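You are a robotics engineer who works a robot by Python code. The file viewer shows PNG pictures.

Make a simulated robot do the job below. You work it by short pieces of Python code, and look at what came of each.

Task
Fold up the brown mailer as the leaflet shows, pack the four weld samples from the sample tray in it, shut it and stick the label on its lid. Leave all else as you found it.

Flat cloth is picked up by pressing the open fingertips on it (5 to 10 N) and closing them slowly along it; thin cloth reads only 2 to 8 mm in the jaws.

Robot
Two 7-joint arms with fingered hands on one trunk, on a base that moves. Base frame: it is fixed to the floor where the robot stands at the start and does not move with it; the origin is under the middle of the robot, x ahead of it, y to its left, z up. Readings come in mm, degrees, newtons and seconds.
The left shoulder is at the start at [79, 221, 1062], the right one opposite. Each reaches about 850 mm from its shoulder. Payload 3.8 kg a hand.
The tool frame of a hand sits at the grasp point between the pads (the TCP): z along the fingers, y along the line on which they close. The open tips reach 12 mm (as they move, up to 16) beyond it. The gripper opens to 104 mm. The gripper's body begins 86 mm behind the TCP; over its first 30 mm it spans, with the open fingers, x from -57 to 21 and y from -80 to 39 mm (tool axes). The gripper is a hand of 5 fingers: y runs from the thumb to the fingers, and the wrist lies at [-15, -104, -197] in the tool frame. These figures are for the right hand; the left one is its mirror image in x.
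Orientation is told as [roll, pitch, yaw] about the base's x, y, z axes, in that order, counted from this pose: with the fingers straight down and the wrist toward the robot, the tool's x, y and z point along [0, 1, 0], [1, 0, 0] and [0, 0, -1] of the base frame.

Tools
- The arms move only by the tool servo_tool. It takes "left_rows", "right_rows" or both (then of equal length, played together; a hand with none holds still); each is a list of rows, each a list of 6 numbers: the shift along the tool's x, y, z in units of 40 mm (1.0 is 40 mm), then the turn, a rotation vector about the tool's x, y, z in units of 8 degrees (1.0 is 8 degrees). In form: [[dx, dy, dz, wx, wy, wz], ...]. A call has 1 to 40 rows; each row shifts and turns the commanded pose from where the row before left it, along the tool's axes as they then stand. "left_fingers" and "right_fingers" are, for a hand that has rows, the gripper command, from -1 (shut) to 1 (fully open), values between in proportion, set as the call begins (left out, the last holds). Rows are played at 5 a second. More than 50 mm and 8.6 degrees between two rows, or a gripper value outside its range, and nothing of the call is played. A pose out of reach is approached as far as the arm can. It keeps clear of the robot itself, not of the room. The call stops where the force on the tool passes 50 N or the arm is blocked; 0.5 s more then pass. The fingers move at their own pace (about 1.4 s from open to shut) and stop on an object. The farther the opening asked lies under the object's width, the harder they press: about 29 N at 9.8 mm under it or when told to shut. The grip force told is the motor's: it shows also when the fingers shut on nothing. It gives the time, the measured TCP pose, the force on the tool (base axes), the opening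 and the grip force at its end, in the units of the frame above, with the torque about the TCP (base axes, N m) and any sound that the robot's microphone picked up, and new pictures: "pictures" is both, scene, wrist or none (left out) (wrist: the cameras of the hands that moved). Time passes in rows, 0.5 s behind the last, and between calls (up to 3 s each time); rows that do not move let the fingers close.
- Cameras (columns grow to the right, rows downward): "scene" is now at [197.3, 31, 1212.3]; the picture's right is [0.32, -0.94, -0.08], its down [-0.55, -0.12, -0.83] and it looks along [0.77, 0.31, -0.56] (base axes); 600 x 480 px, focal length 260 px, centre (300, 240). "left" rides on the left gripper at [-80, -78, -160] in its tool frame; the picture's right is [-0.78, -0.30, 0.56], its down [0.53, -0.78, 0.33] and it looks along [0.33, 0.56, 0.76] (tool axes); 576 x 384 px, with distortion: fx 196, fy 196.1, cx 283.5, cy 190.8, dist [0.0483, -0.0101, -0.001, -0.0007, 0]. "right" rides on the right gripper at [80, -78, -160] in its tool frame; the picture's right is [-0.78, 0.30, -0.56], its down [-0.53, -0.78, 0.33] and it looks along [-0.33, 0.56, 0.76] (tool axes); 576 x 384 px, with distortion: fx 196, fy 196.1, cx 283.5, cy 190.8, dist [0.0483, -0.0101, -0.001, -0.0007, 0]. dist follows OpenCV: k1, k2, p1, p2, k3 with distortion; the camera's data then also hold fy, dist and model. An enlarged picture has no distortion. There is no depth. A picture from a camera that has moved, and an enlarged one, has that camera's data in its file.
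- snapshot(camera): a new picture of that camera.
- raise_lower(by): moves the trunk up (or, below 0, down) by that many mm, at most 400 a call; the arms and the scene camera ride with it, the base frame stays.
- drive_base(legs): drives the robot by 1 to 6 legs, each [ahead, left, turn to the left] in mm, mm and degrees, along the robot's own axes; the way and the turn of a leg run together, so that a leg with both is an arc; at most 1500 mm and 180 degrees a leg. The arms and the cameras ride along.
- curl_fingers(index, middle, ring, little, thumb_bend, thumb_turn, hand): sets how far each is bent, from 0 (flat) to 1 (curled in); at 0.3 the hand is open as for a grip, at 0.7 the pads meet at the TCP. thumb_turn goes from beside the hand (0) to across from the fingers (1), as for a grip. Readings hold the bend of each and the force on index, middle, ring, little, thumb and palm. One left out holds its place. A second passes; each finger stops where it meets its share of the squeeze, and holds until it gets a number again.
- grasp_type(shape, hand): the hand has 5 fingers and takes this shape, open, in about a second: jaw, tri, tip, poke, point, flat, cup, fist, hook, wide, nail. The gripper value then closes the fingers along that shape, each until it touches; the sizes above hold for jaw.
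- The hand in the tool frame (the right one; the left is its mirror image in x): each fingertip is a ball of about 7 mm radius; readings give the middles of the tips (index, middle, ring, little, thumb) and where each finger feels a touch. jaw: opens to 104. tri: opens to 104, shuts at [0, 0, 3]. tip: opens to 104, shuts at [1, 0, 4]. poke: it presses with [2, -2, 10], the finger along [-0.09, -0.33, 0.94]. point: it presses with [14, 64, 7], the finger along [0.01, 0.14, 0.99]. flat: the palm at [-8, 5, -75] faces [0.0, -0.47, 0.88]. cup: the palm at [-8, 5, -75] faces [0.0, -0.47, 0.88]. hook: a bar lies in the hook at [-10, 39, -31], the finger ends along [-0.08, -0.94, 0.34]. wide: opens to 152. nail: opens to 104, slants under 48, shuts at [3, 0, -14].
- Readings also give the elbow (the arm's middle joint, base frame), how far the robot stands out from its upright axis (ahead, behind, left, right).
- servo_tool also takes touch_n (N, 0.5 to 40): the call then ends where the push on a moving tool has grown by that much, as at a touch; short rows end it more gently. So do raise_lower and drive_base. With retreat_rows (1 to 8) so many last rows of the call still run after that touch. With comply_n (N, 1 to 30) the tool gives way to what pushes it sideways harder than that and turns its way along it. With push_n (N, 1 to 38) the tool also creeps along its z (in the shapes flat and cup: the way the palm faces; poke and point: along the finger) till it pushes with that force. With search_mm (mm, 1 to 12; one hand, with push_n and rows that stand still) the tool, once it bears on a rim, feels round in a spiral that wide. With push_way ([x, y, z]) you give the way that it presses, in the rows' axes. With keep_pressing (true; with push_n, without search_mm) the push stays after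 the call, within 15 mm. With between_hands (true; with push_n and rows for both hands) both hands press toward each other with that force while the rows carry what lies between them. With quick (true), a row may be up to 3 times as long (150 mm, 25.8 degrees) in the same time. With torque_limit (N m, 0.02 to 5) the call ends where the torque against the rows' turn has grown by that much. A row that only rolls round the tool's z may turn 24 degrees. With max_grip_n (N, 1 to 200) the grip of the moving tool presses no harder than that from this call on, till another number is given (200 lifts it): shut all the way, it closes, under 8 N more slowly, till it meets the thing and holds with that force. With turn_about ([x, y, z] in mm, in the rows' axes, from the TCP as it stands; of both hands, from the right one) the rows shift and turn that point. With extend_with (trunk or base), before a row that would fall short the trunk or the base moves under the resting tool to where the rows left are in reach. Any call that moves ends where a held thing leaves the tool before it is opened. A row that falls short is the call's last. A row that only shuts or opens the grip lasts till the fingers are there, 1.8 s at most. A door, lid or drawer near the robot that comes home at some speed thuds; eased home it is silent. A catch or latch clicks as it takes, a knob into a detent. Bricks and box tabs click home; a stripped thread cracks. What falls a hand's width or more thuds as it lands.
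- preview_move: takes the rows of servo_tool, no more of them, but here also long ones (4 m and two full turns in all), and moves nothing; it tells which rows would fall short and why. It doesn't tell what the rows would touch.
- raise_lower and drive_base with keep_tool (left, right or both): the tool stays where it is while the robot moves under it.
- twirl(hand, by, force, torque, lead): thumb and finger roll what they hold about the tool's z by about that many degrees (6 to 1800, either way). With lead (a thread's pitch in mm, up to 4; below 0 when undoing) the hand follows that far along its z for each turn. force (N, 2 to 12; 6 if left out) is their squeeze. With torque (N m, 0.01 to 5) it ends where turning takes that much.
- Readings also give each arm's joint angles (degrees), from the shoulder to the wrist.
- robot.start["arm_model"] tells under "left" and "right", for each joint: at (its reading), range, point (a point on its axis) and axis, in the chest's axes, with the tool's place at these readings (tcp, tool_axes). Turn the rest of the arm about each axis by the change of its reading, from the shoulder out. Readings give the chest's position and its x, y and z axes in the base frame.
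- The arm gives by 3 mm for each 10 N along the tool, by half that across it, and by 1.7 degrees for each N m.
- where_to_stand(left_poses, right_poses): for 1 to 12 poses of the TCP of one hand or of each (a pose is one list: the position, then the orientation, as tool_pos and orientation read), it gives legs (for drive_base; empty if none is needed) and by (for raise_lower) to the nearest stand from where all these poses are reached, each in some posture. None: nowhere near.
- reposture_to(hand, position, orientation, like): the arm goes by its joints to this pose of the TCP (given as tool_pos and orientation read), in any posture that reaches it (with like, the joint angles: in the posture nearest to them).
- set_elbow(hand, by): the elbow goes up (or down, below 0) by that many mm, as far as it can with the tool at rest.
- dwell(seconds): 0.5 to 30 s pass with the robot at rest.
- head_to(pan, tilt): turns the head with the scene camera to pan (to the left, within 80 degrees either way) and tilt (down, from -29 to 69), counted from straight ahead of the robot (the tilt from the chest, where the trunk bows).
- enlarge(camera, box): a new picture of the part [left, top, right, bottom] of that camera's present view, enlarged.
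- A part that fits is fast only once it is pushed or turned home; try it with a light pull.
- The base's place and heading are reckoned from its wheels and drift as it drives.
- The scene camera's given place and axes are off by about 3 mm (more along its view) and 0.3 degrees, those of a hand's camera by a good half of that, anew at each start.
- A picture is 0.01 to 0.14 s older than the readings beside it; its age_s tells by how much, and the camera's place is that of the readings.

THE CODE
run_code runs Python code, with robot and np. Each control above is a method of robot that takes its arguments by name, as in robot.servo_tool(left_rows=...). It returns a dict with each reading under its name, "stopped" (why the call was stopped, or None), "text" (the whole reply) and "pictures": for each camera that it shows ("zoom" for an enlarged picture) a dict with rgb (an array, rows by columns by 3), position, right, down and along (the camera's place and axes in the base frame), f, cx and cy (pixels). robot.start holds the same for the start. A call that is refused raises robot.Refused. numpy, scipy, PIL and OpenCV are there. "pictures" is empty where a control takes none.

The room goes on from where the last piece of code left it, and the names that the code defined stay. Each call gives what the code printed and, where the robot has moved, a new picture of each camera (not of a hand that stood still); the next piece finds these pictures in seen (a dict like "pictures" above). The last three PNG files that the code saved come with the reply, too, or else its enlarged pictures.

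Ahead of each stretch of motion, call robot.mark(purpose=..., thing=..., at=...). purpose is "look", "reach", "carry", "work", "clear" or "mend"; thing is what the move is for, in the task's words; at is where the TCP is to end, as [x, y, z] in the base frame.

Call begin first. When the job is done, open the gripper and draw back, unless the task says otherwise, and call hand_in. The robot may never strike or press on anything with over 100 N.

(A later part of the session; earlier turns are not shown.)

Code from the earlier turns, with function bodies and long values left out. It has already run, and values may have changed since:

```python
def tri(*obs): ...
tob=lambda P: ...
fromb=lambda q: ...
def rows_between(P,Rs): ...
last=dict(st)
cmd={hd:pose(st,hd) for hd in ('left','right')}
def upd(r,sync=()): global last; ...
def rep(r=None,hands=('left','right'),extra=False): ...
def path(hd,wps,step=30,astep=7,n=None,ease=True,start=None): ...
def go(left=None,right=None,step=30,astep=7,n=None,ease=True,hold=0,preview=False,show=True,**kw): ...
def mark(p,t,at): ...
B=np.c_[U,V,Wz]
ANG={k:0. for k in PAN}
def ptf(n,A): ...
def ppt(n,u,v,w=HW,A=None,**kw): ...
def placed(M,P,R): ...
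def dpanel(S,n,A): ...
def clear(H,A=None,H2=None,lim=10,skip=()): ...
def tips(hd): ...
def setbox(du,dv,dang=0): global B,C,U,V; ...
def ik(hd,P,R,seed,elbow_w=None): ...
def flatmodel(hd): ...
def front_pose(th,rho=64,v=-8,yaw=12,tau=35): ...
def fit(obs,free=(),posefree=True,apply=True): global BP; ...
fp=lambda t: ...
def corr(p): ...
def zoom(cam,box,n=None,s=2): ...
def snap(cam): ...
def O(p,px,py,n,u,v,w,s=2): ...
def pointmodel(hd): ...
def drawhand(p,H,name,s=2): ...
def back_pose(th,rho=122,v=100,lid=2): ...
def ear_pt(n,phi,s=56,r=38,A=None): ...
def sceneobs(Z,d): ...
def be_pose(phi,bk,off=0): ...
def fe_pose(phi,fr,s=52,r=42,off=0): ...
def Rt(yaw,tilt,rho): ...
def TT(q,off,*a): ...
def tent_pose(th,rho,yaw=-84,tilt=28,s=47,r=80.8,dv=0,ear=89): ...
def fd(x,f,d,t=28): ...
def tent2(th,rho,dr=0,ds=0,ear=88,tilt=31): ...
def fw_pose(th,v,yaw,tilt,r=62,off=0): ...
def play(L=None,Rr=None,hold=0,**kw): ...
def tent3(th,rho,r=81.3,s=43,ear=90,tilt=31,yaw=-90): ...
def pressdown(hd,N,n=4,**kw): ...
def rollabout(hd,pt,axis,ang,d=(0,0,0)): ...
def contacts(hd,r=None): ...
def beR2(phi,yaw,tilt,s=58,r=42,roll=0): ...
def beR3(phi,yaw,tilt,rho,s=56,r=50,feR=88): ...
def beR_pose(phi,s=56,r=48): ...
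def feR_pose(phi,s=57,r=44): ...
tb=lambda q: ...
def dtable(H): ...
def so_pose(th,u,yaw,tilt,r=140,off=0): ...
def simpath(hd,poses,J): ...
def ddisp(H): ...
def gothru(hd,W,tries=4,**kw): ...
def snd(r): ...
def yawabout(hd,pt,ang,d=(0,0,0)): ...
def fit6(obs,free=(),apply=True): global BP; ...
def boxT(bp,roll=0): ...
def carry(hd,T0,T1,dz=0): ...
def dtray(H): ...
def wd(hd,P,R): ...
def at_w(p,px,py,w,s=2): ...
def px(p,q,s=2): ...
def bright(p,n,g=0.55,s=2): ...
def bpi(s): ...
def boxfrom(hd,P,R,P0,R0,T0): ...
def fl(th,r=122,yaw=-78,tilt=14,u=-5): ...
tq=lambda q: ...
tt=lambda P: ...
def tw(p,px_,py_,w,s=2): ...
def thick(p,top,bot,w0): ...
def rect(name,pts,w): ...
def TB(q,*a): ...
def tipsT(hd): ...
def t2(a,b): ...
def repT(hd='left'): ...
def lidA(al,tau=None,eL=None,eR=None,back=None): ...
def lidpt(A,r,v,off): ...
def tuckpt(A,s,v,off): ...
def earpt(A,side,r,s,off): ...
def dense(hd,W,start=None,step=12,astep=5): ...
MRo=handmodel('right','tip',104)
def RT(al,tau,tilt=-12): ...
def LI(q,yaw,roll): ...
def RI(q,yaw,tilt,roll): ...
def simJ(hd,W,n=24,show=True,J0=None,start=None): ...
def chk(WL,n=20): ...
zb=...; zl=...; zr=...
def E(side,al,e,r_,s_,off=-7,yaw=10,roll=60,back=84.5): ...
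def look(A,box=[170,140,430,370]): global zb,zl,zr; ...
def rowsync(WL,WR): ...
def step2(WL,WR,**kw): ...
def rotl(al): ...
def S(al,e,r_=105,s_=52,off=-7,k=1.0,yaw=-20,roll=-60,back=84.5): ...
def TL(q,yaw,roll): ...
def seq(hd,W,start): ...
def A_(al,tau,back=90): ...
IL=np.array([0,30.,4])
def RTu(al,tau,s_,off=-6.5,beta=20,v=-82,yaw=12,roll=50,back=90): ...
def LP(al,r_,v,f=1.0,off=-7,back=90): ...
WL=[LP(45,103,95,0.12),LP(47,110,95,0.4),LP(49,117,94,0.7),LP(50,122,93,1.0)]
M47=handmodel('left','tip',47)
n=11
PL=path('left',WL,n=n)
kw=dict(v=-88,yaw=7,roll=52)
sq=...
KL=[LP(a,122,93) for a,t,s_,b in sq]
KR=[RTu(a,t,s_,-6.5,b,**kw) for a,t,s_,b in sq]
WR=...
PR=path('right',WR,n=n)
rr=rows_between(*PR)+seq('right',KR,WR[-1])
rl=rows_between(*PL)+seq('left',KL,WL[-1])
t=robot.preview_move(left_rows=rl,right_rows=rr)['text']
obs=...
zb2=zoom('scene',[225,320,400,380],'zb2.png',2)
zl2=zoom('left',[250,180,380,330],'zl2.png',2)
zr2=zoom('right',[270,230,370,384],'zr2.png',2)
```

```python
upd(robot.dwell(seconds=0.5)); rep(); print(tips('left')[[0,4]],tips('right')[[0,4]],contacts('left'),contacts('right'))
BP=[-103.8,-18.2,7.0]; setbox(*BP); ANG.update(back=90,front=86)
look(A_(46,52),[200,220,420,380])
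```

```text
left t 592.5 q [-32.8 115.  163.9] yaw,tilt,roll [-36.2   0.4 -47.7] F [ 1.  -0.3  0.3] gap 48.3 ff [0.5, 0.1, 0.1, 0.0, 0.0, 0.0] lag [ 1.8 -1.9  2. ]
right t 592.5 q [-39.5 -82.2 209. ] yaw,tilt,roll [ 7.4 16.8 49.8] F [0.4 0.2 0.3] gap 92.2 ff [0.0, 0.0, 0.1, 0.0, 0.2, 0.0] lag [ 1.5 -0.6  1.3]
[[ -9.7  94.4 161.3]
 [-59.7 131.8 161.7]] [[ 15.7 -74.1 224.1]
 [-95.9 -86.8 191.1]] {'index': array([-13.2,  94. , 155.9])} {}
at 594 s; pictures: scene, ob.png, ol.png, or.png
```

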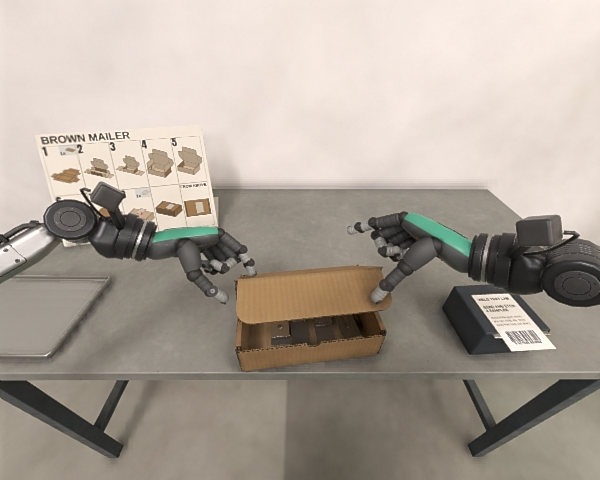

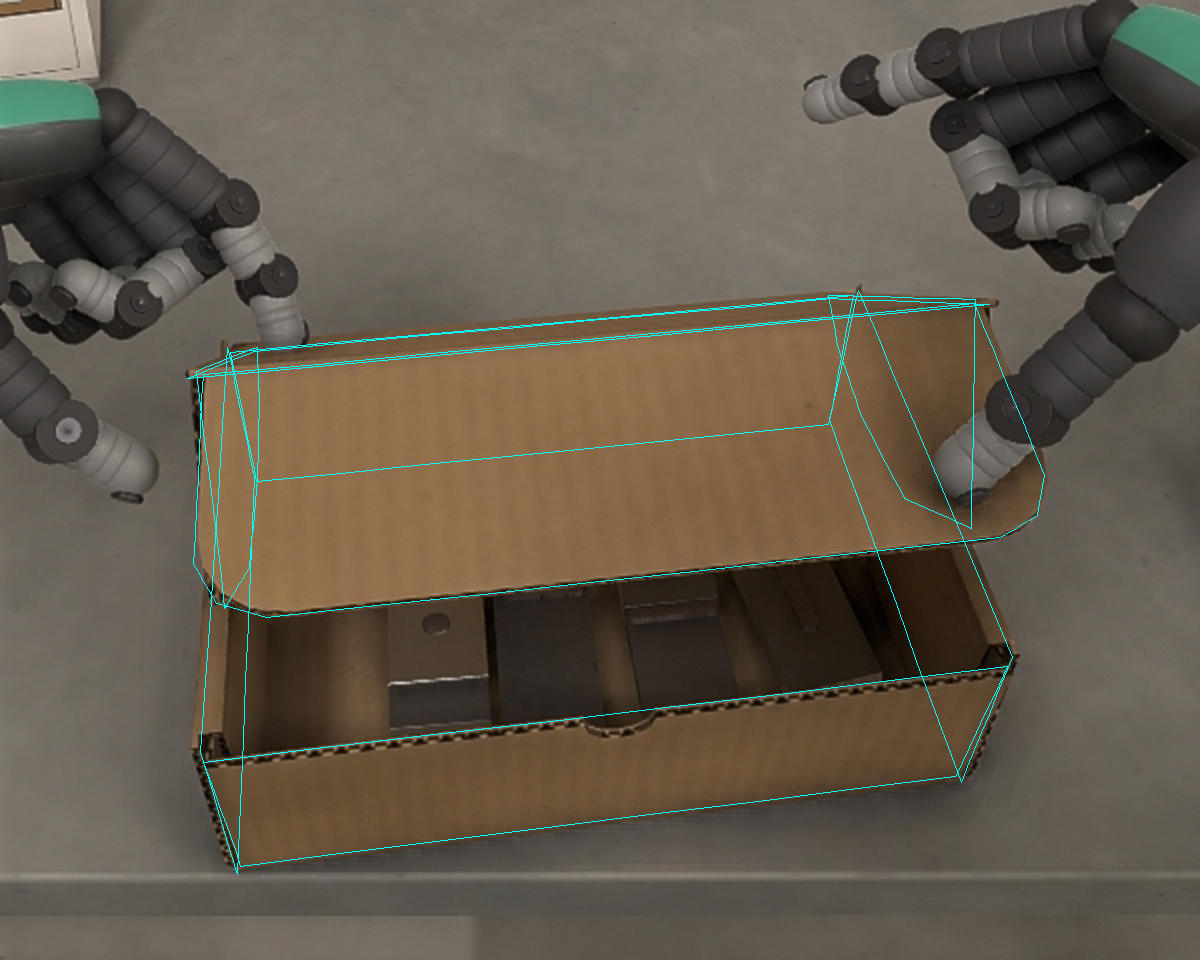

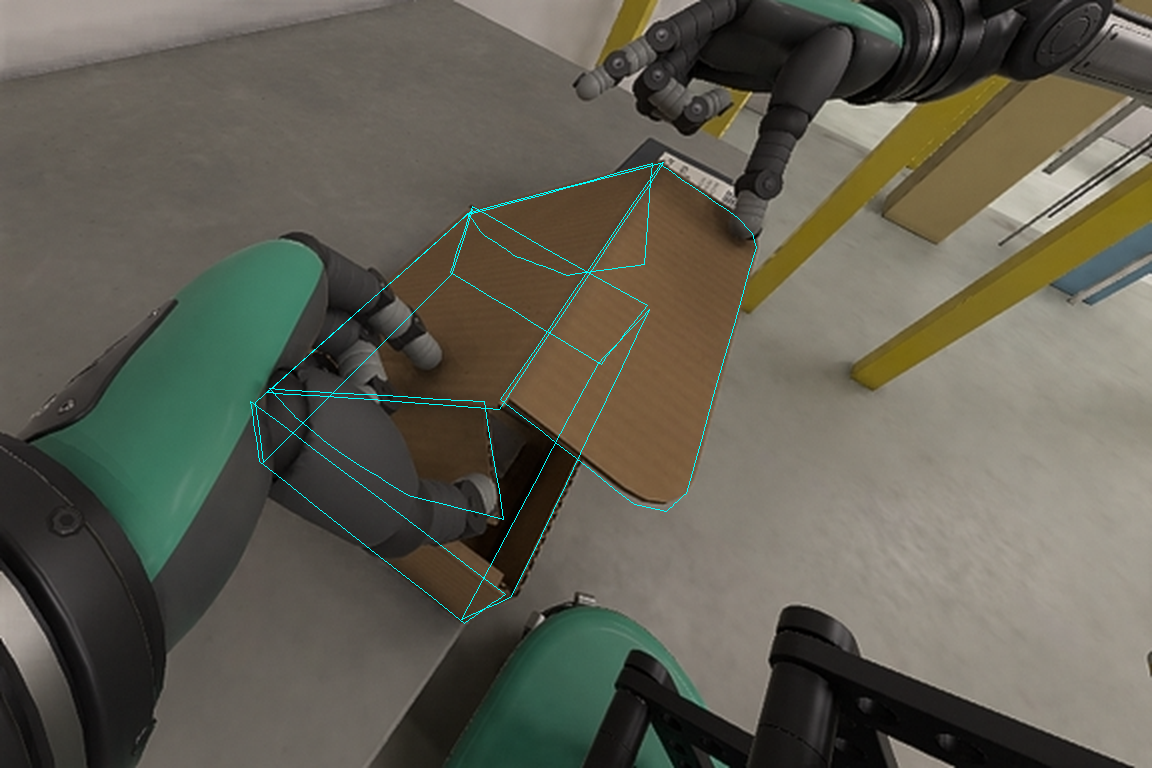

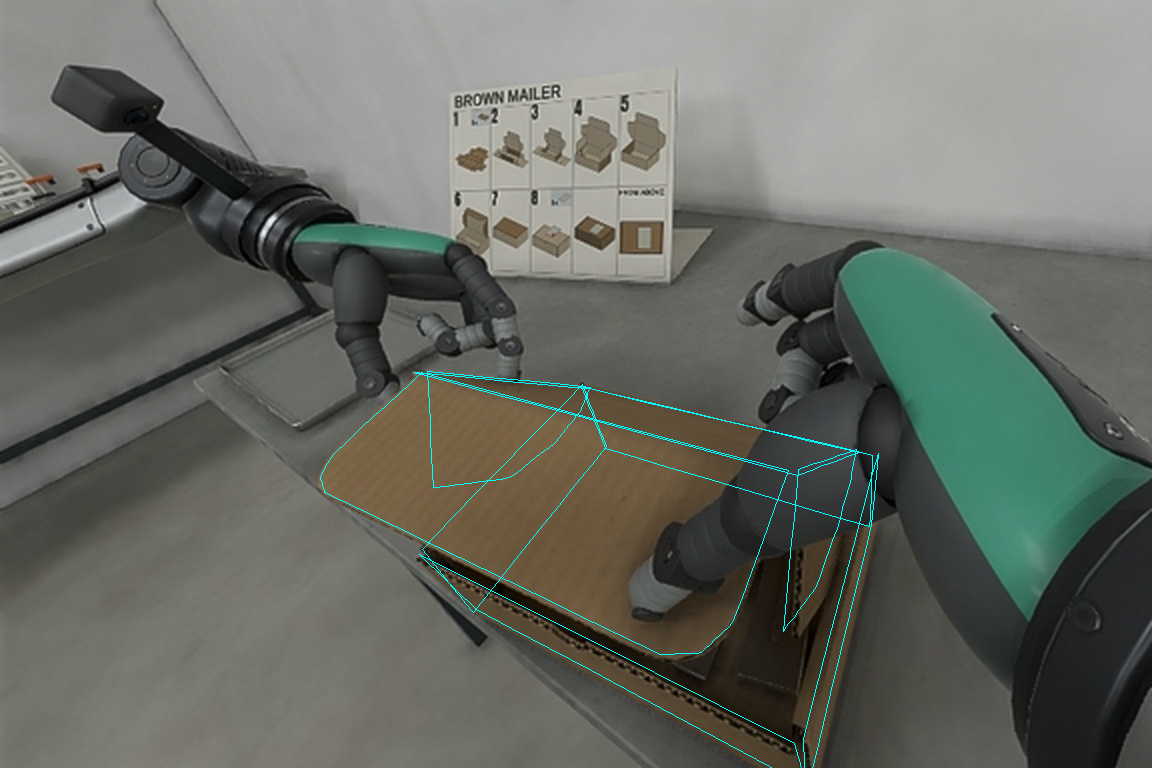

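```python
obs=[(zb,270,614,2,'tuck',388.3,91.4,1.5),(zb,1000,537,2,'tuck',388.3,-91.4,1.5),(zl,686,492,2,'tuck',388.3,91.4,1.5),(zr,665,658,2,'tuck',388.3,-91.4,1.5),
(zb,188,374,2,'lid',316.3,113.2,1.5),(zb,996,302,2,'lid',316.3,-113.2,1.5),(zl,502,404,2,'lid',316.3,113.2,1.5),(zr,415,375,2,'lid',316.3,113.2,1.5),(zl,666,164,2,'lid',316.3,-113.2,1.5),
(zb,232,868,2,'base',-80.4,124.6,0),(zb,967,778,2,'base',-80.4,-124.6,0),(zl,463,623,2,'base',-80.4,124.6,0),
(zb,203,768,2,'front',-158.4,122.1,1.5),(zb,1008,672,2,'front',-158.4,-122.1,1.5),(zl,514,596,2,'front',-158.4,122.1,1.5),(zr,420,556,2,'front',-158.4,122.1,1.5)]
ANG.update(lid=46,tuck=50)
fit(obs,free=('back','lid','tuck','front'),apply=True)
print('H',lidpt(ANG,0,0,0),'K',lidpt(ANG,158,0,0),'tip',tuckpt(ANG,72,0,0),'front top',ppt('front',-158.4,0,1.5))
def inpanel(q,n,A): R,t=ptf(n,A); return (np.array(q)-t)@R
print('L idx cmd',inpanel(tob(cmd['left'][0]+cmd['left'][1]@IL),'lid',ANG)-[158.38,0,1.5],'meas',inpanel(tips('left')[0],'lid',ANG)-[158.38,0,1.5])
print('R thumb',inpanel(tips('right')[4],'tuck',ANG)-[316.27,0,1.5],last['right_fingertips'][4]); rep()
```

```text
pose [-103.2  -19.1    6.9] {'back': np.float64(90.3), 'lid': np.float64(46.2), 'tuck': np.float64(52.0), 'front': np.float64(85.7)} res [1.4 1.3 0.7 1.4 1.  1.1 1.2 2.  2.2 1.6 1.  1.4 1.2 1.2 0.1 1.1]
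H [80.1  0.  79.4] K [-34.5   0.  188.2] tip [-105.6    0.   177.5] front top [-86.3   0.   79.2]
L idx cmd [112.9  94.3  -8.3] meas [112.4  95.8  -6.1]
R thumb [ 57.2 -80.7 -11.5] [1.1, -59.3, 2.5]
left t 592.5 q [-19.2 117.6 163.9] yaw,tilt,roll [-39.2   0.4 -47.7] F [ 0.9 -0.3  0.3] gap 48.3 ff [0.5, 0.1, 0.1, 0.0, 0.0, 0.0] lag [ 1.7 -2.   2. ]
right t 592.5 q [-36.1 -79.  209. ] yaw,tilt,roll [ 4.4 16.8 49.8] F [0.4 0.2 0.3] gap 92.2 ff [0.0, 0.0, 0.1, 0.0, 0.2, 0.0] lag [ 1.5 -0.7  1.3]
at 594 s; pictures: none, as the robot has not moved
```

```python
THR=np.array([1,-59.,2.3])
M2={k:v.copy() for k,v in MRo.items()}
th=M2['thumb']; M2['thumb']=th[th[:,2]<-14]
res=[]
sq=[(46,56,54),(47,78,52),(51,98,50),(58,104,48),(69,103,44)]
for v in (-25,-5):
 for yaw in (-20,-10,0,10,20,30):
  for roll in (-10,5,20,35,50):
   for b0,b1 in ((0,25),(5,35),(10,45),(15,55)):
    cl=99; w=999
    for i,(a,t,s_) in enumerate(sq):
        b=b0+(b1-b0)*((a+t)-102)/70; P=RTu(a,t,s_,-6.5,b,v=v,yaw=yaw,roll=roll)
        H=placed(M2,*P); A=A_(a,t)
        cl=min(cl,min(dpanel(S_,n_,A) for S_ in (H['thumb'],H['others']) for n_ in ('tuck','lid')))
        w=min(w,wd('right',*P))
    if cl>0.5 and w>275: res.append((round(cl,1),w,v,yaw,roll,b0,b1))
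for x in sorted(res,reverse=True)[:40]: print(x)
```

```text
(np.float64(9.0), 280, -5, -20, -10, 15, 55)
(np.float64(6.5), 287, -5, -20, -10, 10, 45)
(np.float64(6.5), 281, -5, -10, -10, 10, 45)
(np.float64(4.2), 278, -5, 10, -10, 5, 35)
(np.float64(3.9), 283, -5, 0, -10, 5, 35)
(np.float64(3.8), 278, -5, 30, 35, 15, 55)
(np.float64(3.8), 278, -25, 30, 35, 15, 55)
(np.float64(3.7), 289, -5, -10, -10, 5, 35)
(np.float64(3.7), 278, -25, -10, -10, 5, 35)
(np.float64(3.6), 296, -5, -20, -10, 5, 35)
(np.float64(3.6), 284, -25, -20, -10, 5, 35)
(np.float64(2.4), 280, -5, 30, -10, 0, 25)
(np.float64(2.0), 299, -25, 10, 50, 15, 55)
(np.float64(2.0), 297, -5, 10, 50, 15, 55)
(np.float64(1.8), 280, -5, 20, 35, 10, 45)
(np.float64(1.8), 280, -25, 20, 35, 10, 45)
(np.float64(1.7), 284, -5, 20, -10, 0, 25)
(np.float64(1.2), 290, -5, 10, -10, 0, 25)
(np.float64(1.2), 279, -25, 10, -10, 0, 25)
(np.float64(1.0), 313, -25, 20, 50, 15, 55)
(np.float64(1.0), 311, -5, 20, 50, 15, 55)
(np.float64(1.0), 289, -5, 30, 35, 10, 45)
(np.float64(1.0), 288, -25, 30, 35, 10, 45)
(np.float64(0.9), 296, -5, 0, -10, 0, 25)
(np.float64(0.9), 285, -25, 0, -10, 0, 25)
(np.float64(0.6), 309, -5, -20, -10, 0, 25)
(np.float64(0.6), 302, -5, -10, -10, 0, 25)
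(np.float64(0.6), 298, -25, -20, -10, 0, 25)
(np.float64(0.6), 291, -25, -10, -10, 0, 25)
at 594 s; pictures: none, as the robot has not moved
```

```python
nail=np.array([[1+sx,-59-7.5*0.95-5*0.3,2.3+5*0.95-7.5*0.3,0.5] for sx in (-5,5)])
kw=dict(v=-10,yaw=14,roll=45)
sq=[(46,58,54,9),(46,68,53,16),(47,78,52,23),(48,88,51,31),(51,97,50,39),(54,103,49,46),(58,105,48,51),(62,105,47,55),(66,104,46,58),(70,103,43,60)]
KR=[RTu(a,t,s_,-6.5,b,**kw) for a,t,s_,b in sq]
RL=cmd['left'][1].copy()
def LP(al,r_=None,v=94.3,off=-7,back=90,R=None):
    R=RL if R is None else R; r_=113-0.12*(al-46) if r_ is None else r_
    return (fromb(lidpt(A_(al,90,back),r_,v,off))-R@IL,R)
KL=[LP(a) for a,*_ in sq]
for (a,t,s_,b),pr,pl in zip(sq,KR,KL):
    A=A_(a,t); H=placed(dict(M2,nail=nail),*pr); print(a,t,wd('right',*pr),clear(H,A,H2=placed(M47,*pl),lim=7),clear(placed(M47,*pl),A,lim=6))
WR=[RTu(46,52,55,-22,14,v=-72,yaw=7,roll=50),RTu(46,52,55,-24,9,v=-35,yaw=12,roll=47),RTu(46,52,54.5,-12,6,**kw)]
PR=path('right',WR,n=5); print([clear(placed(dict(MRo,nail=nail),PR[0][i],PR[1][i]),A_(46,52),lim=8) for i in range(1,6)],[wd('right',PR[0][i],PR[1][i]) for i in range(6)])
rr=rows_between(*PR)+seq('right',KR,WR[-1]); rl=[[0]*6]*5+seq('left',KL,cmd['left'])
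t=robot.preview_move(left_rows=rl,right_rows=rr)['text']; print(t[:300]); print(np.abs(np.array(rr)).max(0))
o=simJ('right',WR+KR,16)
```

```text
46 58 324 [(0, 'nail', 'tuck')] [(0, 'index', 'lid')]
46 68 312 [(0, 'nail', 'tuck'), (7, 'thumb', 'tuck')] [(0, 'index', 'lid')]
47 78 303 [(1, 'nail', 'tuck'), (6, 'thumb', 'tuck')] [(0, 'index', 'lid')]
48 88 296 [(1, 'nail', 'tuck'), (5, 'thumb', 'tuck')] [(0, 'index', 'lid')]
51 97 292 [(2, 'nail', 'tuck'), (5, 'thumb', 'tuck')] [(0, 'index', 'lid')]
54 103 291 [(2, 'nail', 'tuck'), (4, 'thumb', 'tuck')] [(0, 'index', 'lid')]
58 105 292 [(3, 'nail', 'tuck'), (4, 'thumb', 'tuck')] [(0, 'index', 'lid')]
62 105 295 [(3, 'nail', 'tuck'), (4, 'thumb', 'tuck')] [(0, 'index', 'lid')]
66 104 299 [(3, 'nail', 'tuck'), (4, 'thumb', 'tuck')] [(0, 'index', 'lid')]
70 103 303 [(3, 'nail', 'front'), (3, 'nail', 'tuck'), (4, 'thumb', 'tuck')] [(0, 'index', 'lid')]
[[], [], [], [(7, 'thumb', 'tuck')], [(2, 'thumb', 'tuck'), (5, 'nail', 'tuck')]] [301, 304, 310, 317, 324, 328]
every row is in reach
left fingertips at the last pose, as now bent (base frame): [[535.0, 394.0, 922.0], [518.0, 448.0, 950.0], [521.0, 464.0, 943.0], [525.0, 476.0, 940.0], [477.0, 417.0, 922.0]]
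right fingertips at the last pose, as now bent (base frame): [[558.0, 320.0, 988.0], [528.0, 253.0, 95
[0.4 0.2 0.5 0.7 0.2 0.7]
   0 [ 30.  80. -27. 134.  89. -22.  40.] 0.0 [-424. -441.  281.] 301
   4 [ 50.  58. -39. 129.  78. -49.  49.] 0.0 [-337. -404.  219.] 322
   8 [ 42.  59. -40. 133.  62. -36.  46.] 0.0 [-356. -404.  204.] 304
   12 [ 26.  59. -36. 136.  40. -18.  42.] 0.0 [-396. -401.  182.] 291
   16 [  6.  54. -31. 133.  24.   2.  30.] 0.0 [-448. -381.  149.] 303
at 597 s; pictures: scene
```

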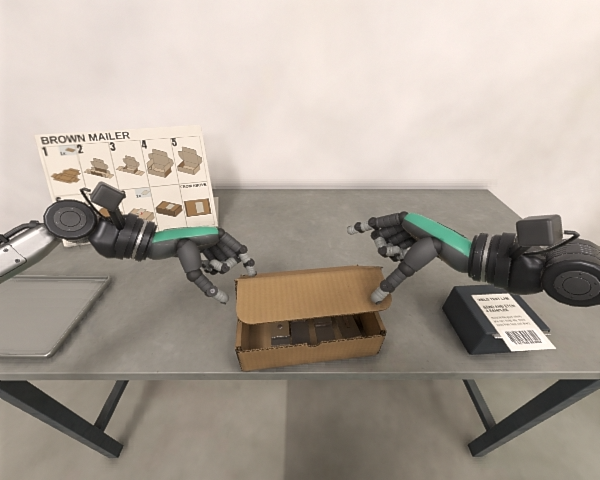

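```python
mark('work','mailer tuck flap',KR[-1][0])
WRd=list(zip(PR[0][1:],PR[1][1:]))
r=step2([cmd['left']]*5+KL[:6],WRd+KR[:6]); print(tips('right')[4])
look(A_(54,102),[200,220,420,380])
```

```text
> left joints allow a turn about the tool's z of: [170.0, -180.0]
  > right joints allow a turn about the tool's z of: [30.0, -10.0]
left t 599.5 q [-27.4 115.6 154.2] yaw,tilt,roll [-39.1   0.5 -47.7] F [0.1 0.2 1.2] gap 49.3 ff [1.7, 0.0, 0.1, 0.1, 0.0, 0.1] lag [-0.2 -0.1 -0.6]
right t 599.5 q [-34.9   3.2 172.2] yaw,tilt,roll [19.8 43.9 31. ] F [-4.  -1.   1.7] gap 91.6 ff [0.1, 0.0, 0.0, 0.1, 4.1, 0.0] lag [ 2.  -1.2 -0.3]
[ -4.8  93.4 151.7] [  5.4  18.1 210.9] {'index': array([ -4.1,  89.5, 142.8])} {'thumb': array([-70.6, -10.9, 126.8])} []
[-76.1 -11.6 128.9]
at 601 s; pictures: scene, right, left, ob.png, ol.png, or.png
```

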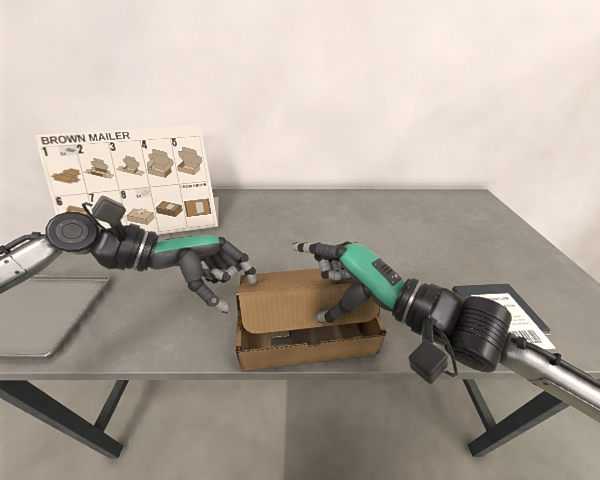

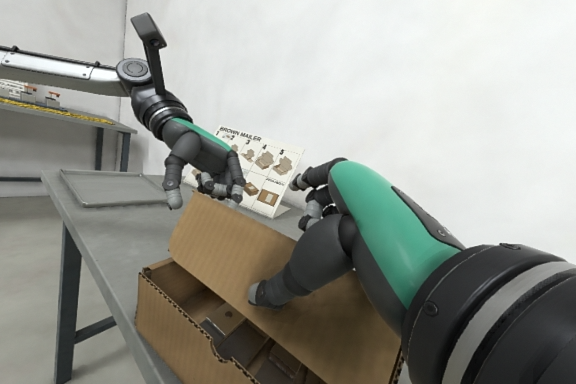

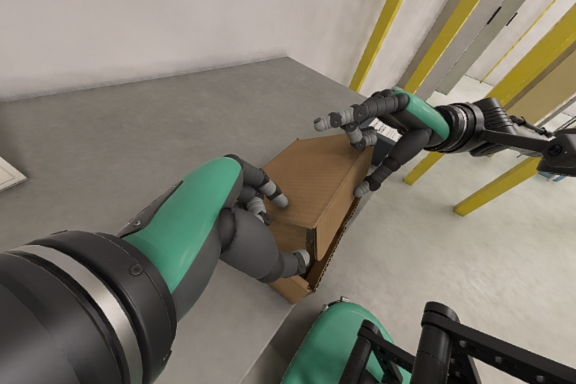

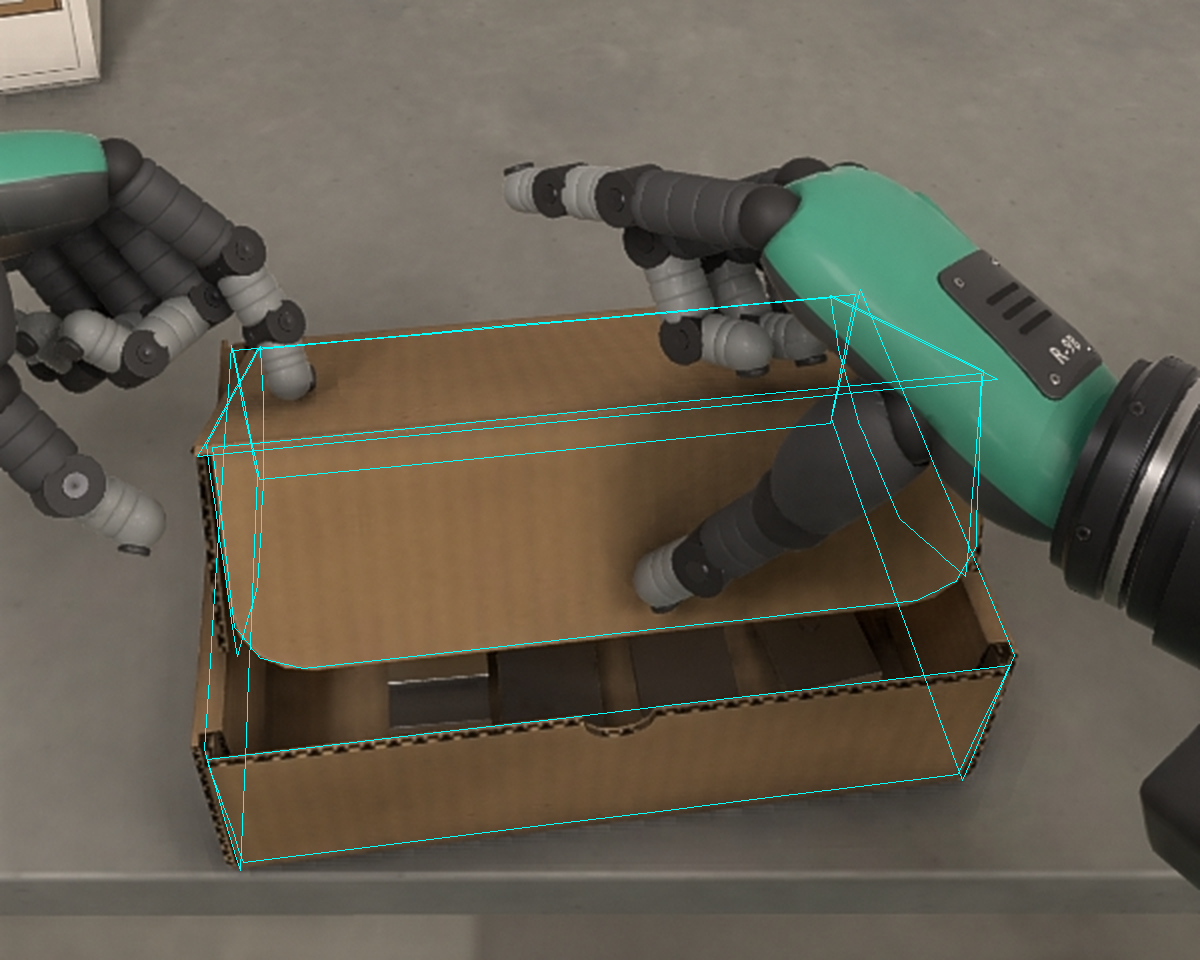

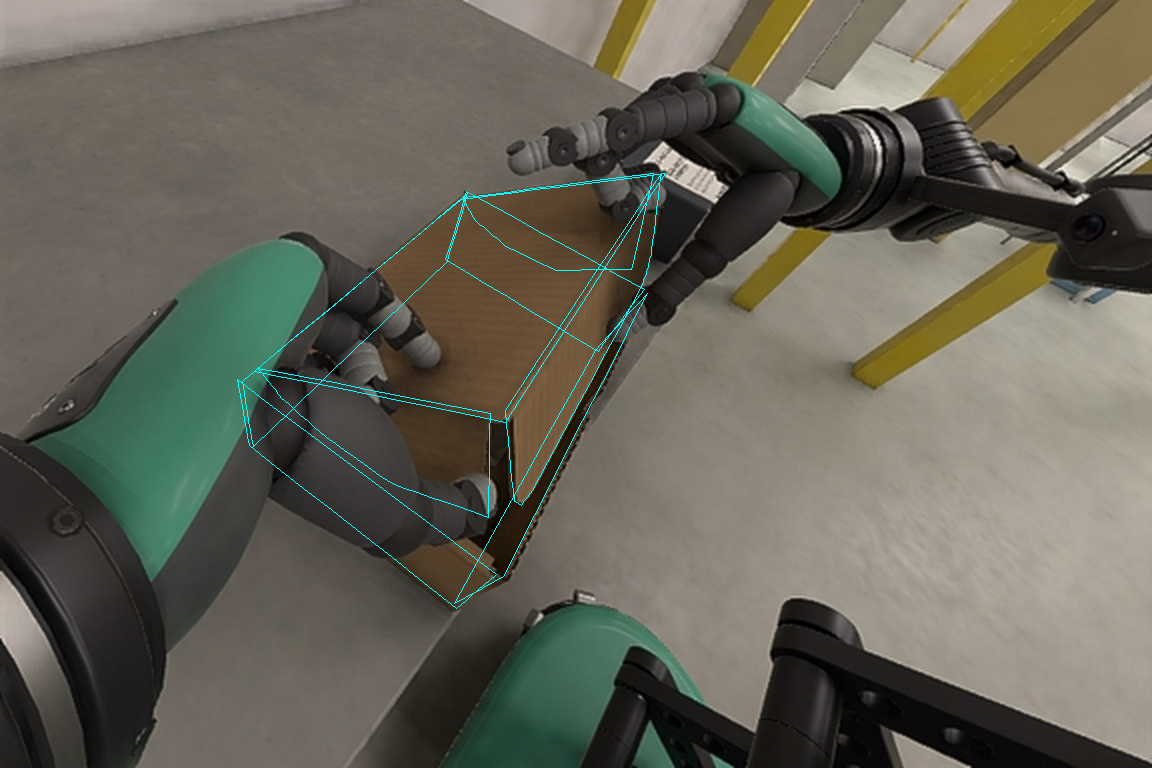

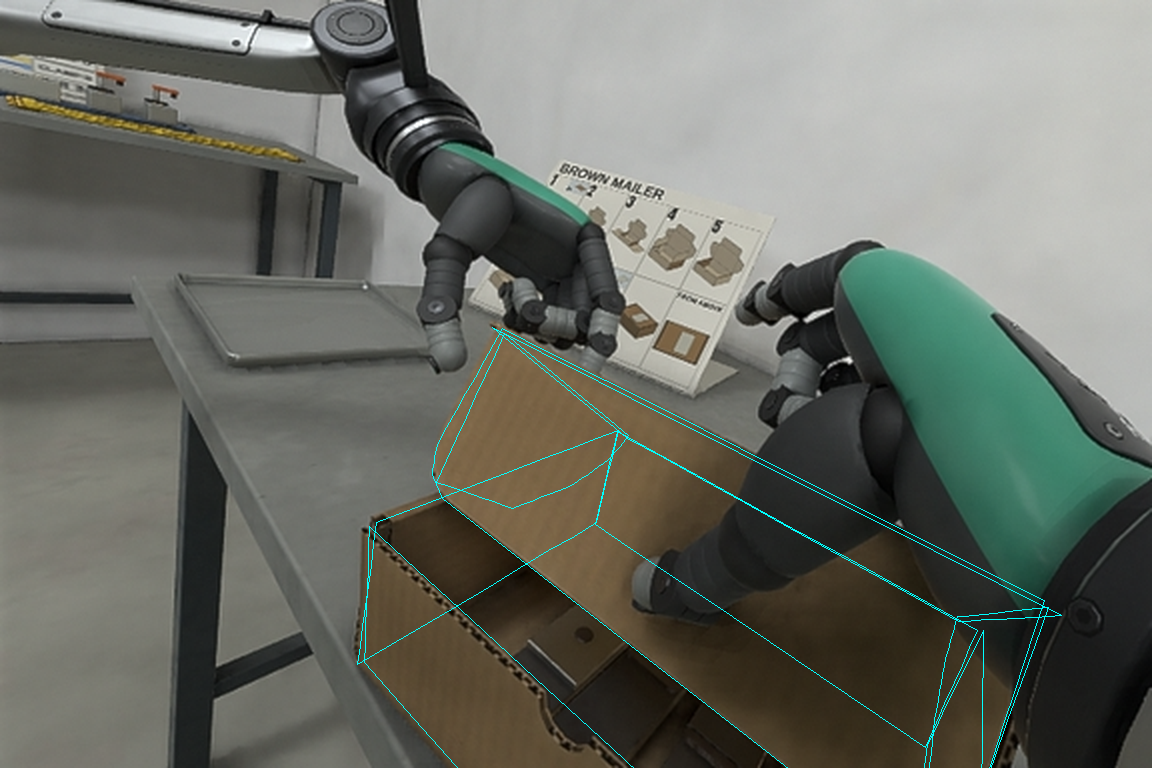

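```python
sq2=[(58,103.5,48,51),(62,104,47,55),(66,103.5,46,58),(70,102,44,60)]
r=step2([LP(a) for a,*_ in sq2],[RTu(a,t,s_,-6.5,b,**kw) for a,t,s_,b in sq2]); print(tips('right')[4])
look(A_(70,101),[200,220,420,380])
```

```text
> left joints allow a turn about the tool's z of: [170.0, -190.0]
  > right joints allow a turn about the tool's z of: [40.0, -240.0]
left t 604.6 q [-41.1 115.9 127.4] yaw,tilt,roll [-38.9   0.9 -47.8] F [ 3.4 -0.4  4.7] gap 49.0 ff [5.4, 0.0, 0.0, 0.0, 0.1, 0.0] lag [-1.  -0.4 -1. ]
right t 604.6 q [-53.2   2.5 140.9] yaw,tilt,roll [26.2 56.8 22.6] F [-2.9  0.4 -1.8] gap 87.9 ff [0.0, 0.0, 0.1, 0.0, 3.1, 0.0] lag [ 0.8 -0.5  0.4]
[-18.5  93.7 125.1] [-23.4  17.2 188.2] {'index': array([-17.4,  91.1, 116.6])} {'thumb': array([-75.4, -10.8,  91.9])} []
[-80.8  -9.8  92.1]
at 607 s; pictures: scene, right, left, ob.png, ol.png, or.png
```

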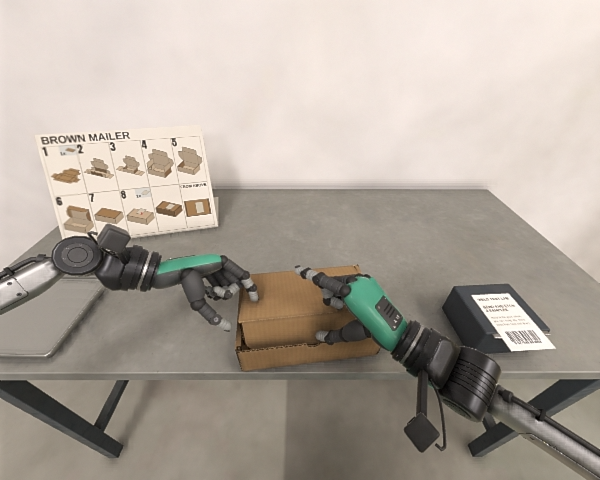

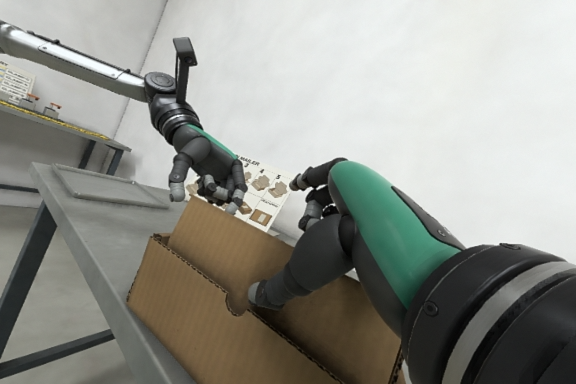

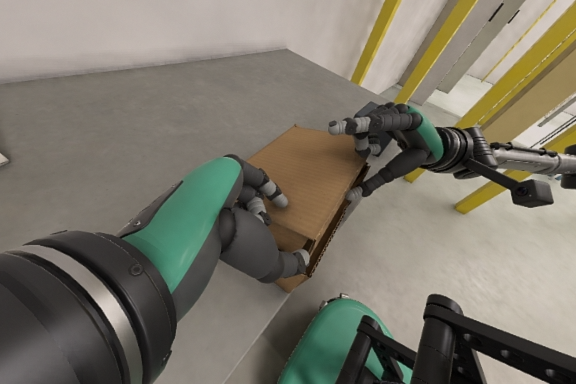

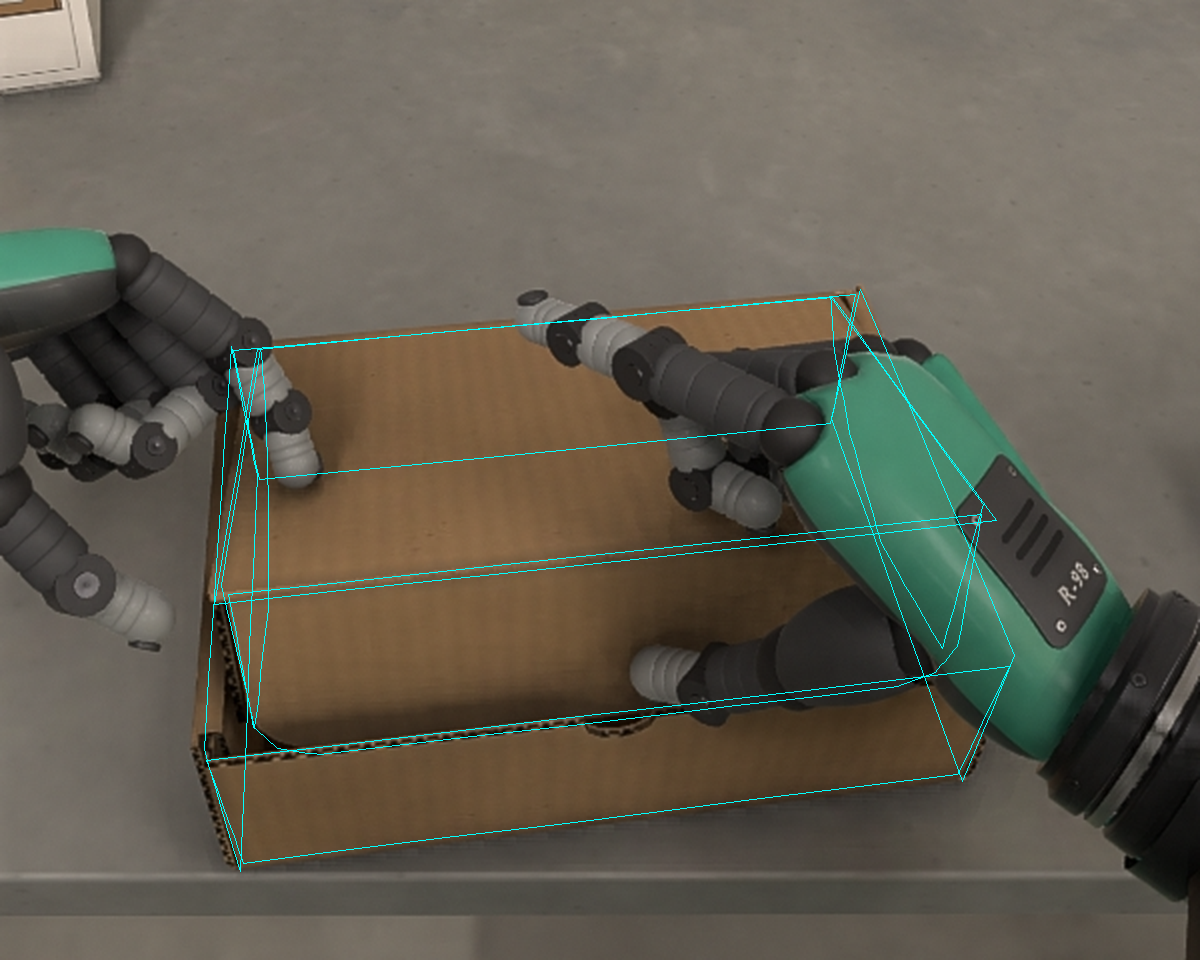

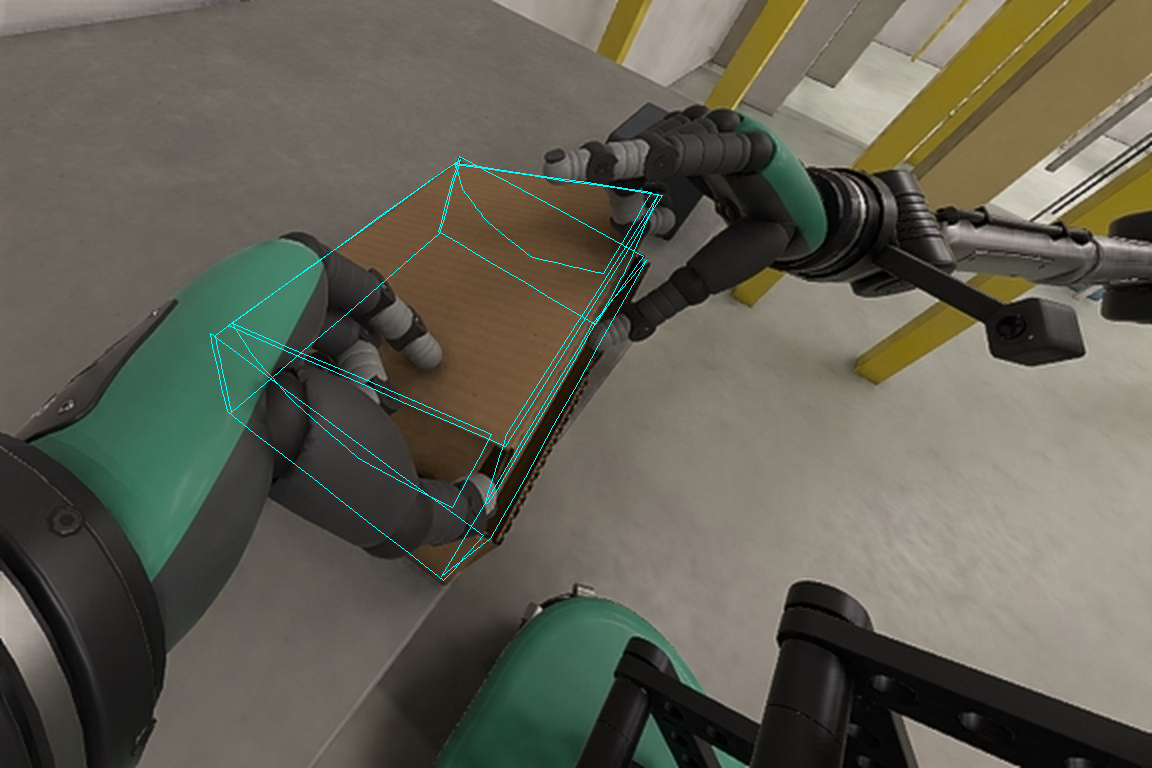

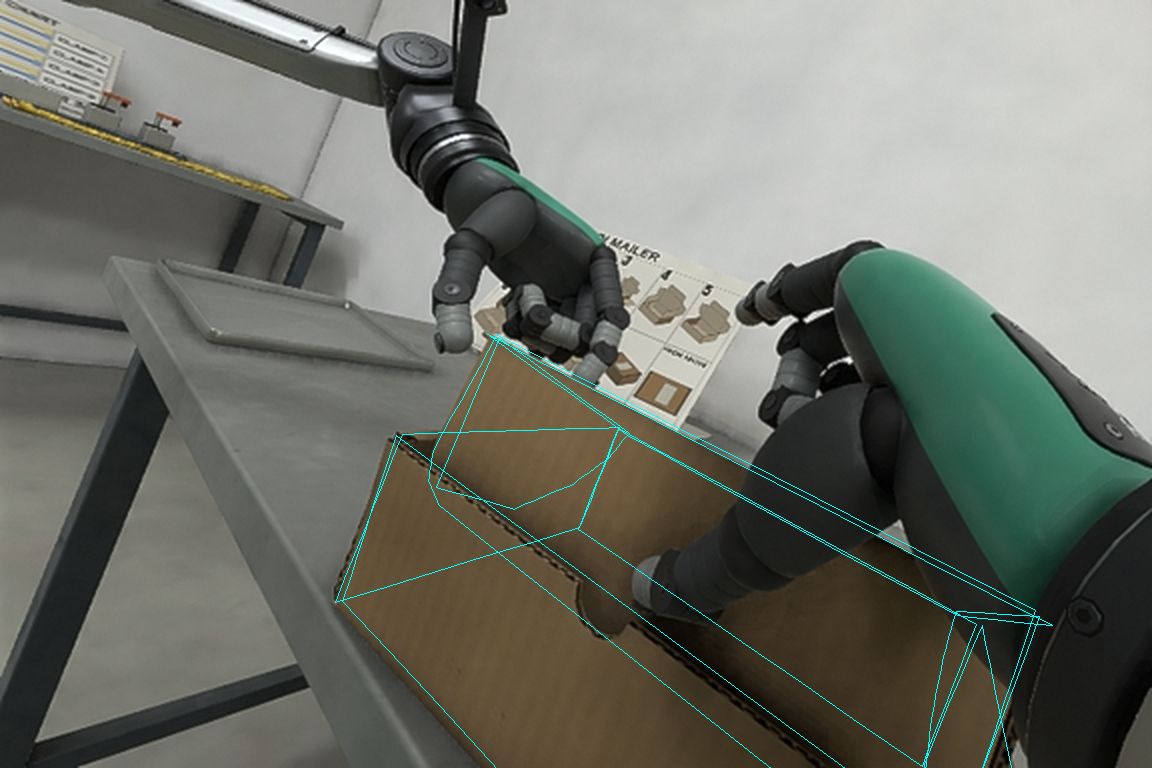

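```python
WL=[LP(a,r_) for a,r_ in [(70.5,110),(72,109.5),(76,108),(81,106.5),(86,105),(90,104),(92,103.5)]]
P0,R0_=cmd['right']
WR=[(P0+B@np.array(d,float),R0_) for d in [(-7,0,2),(-16,-3,6),(-24,-9,10),(-29,-17,13),(-32,-25,15),(-33,-30,16),(-33,-32,16)]]
mark('work','mailer lid',WL[-1][0])
r=step2(WL,WR)
look(A_(90,90),[200,220,420,380])
```

```text
> left joints allow a turn about the tool's z of: [170.0, -190.0]
  > right joints allow a turn about the tool's z of: [10.0, -200.0]
left t 609.3 q [-46.  115.9  88.4] yaw,tilt,roll [-39.    0.8 -47.8] F [-2.5  1.7  9.2] gap 45.2 ff [9.7, 0.0, 0.0, 0.1, 0.1, 0.0] lag [ 1.3 -0.5 -2.9]
right t 609.3 q [-85.3 -29.8 156.1] yaw,tilt,roll [26.3 57.1 22.5] F [-0.5  0.9  0.1] gap 95.5 ff [0.1, 0.0, 0.1, 0.0, 0.0, 0.1] lag [-0.1 -0.2  1.2]
[-26.1  95.5  87.4] [-55.7 -15.1 203.6] {'index': array([-26.5,  92.5,  78.4])} {} []
at 611 s; pictures: scene, right, left, ob.png, ol.png, or.png
```

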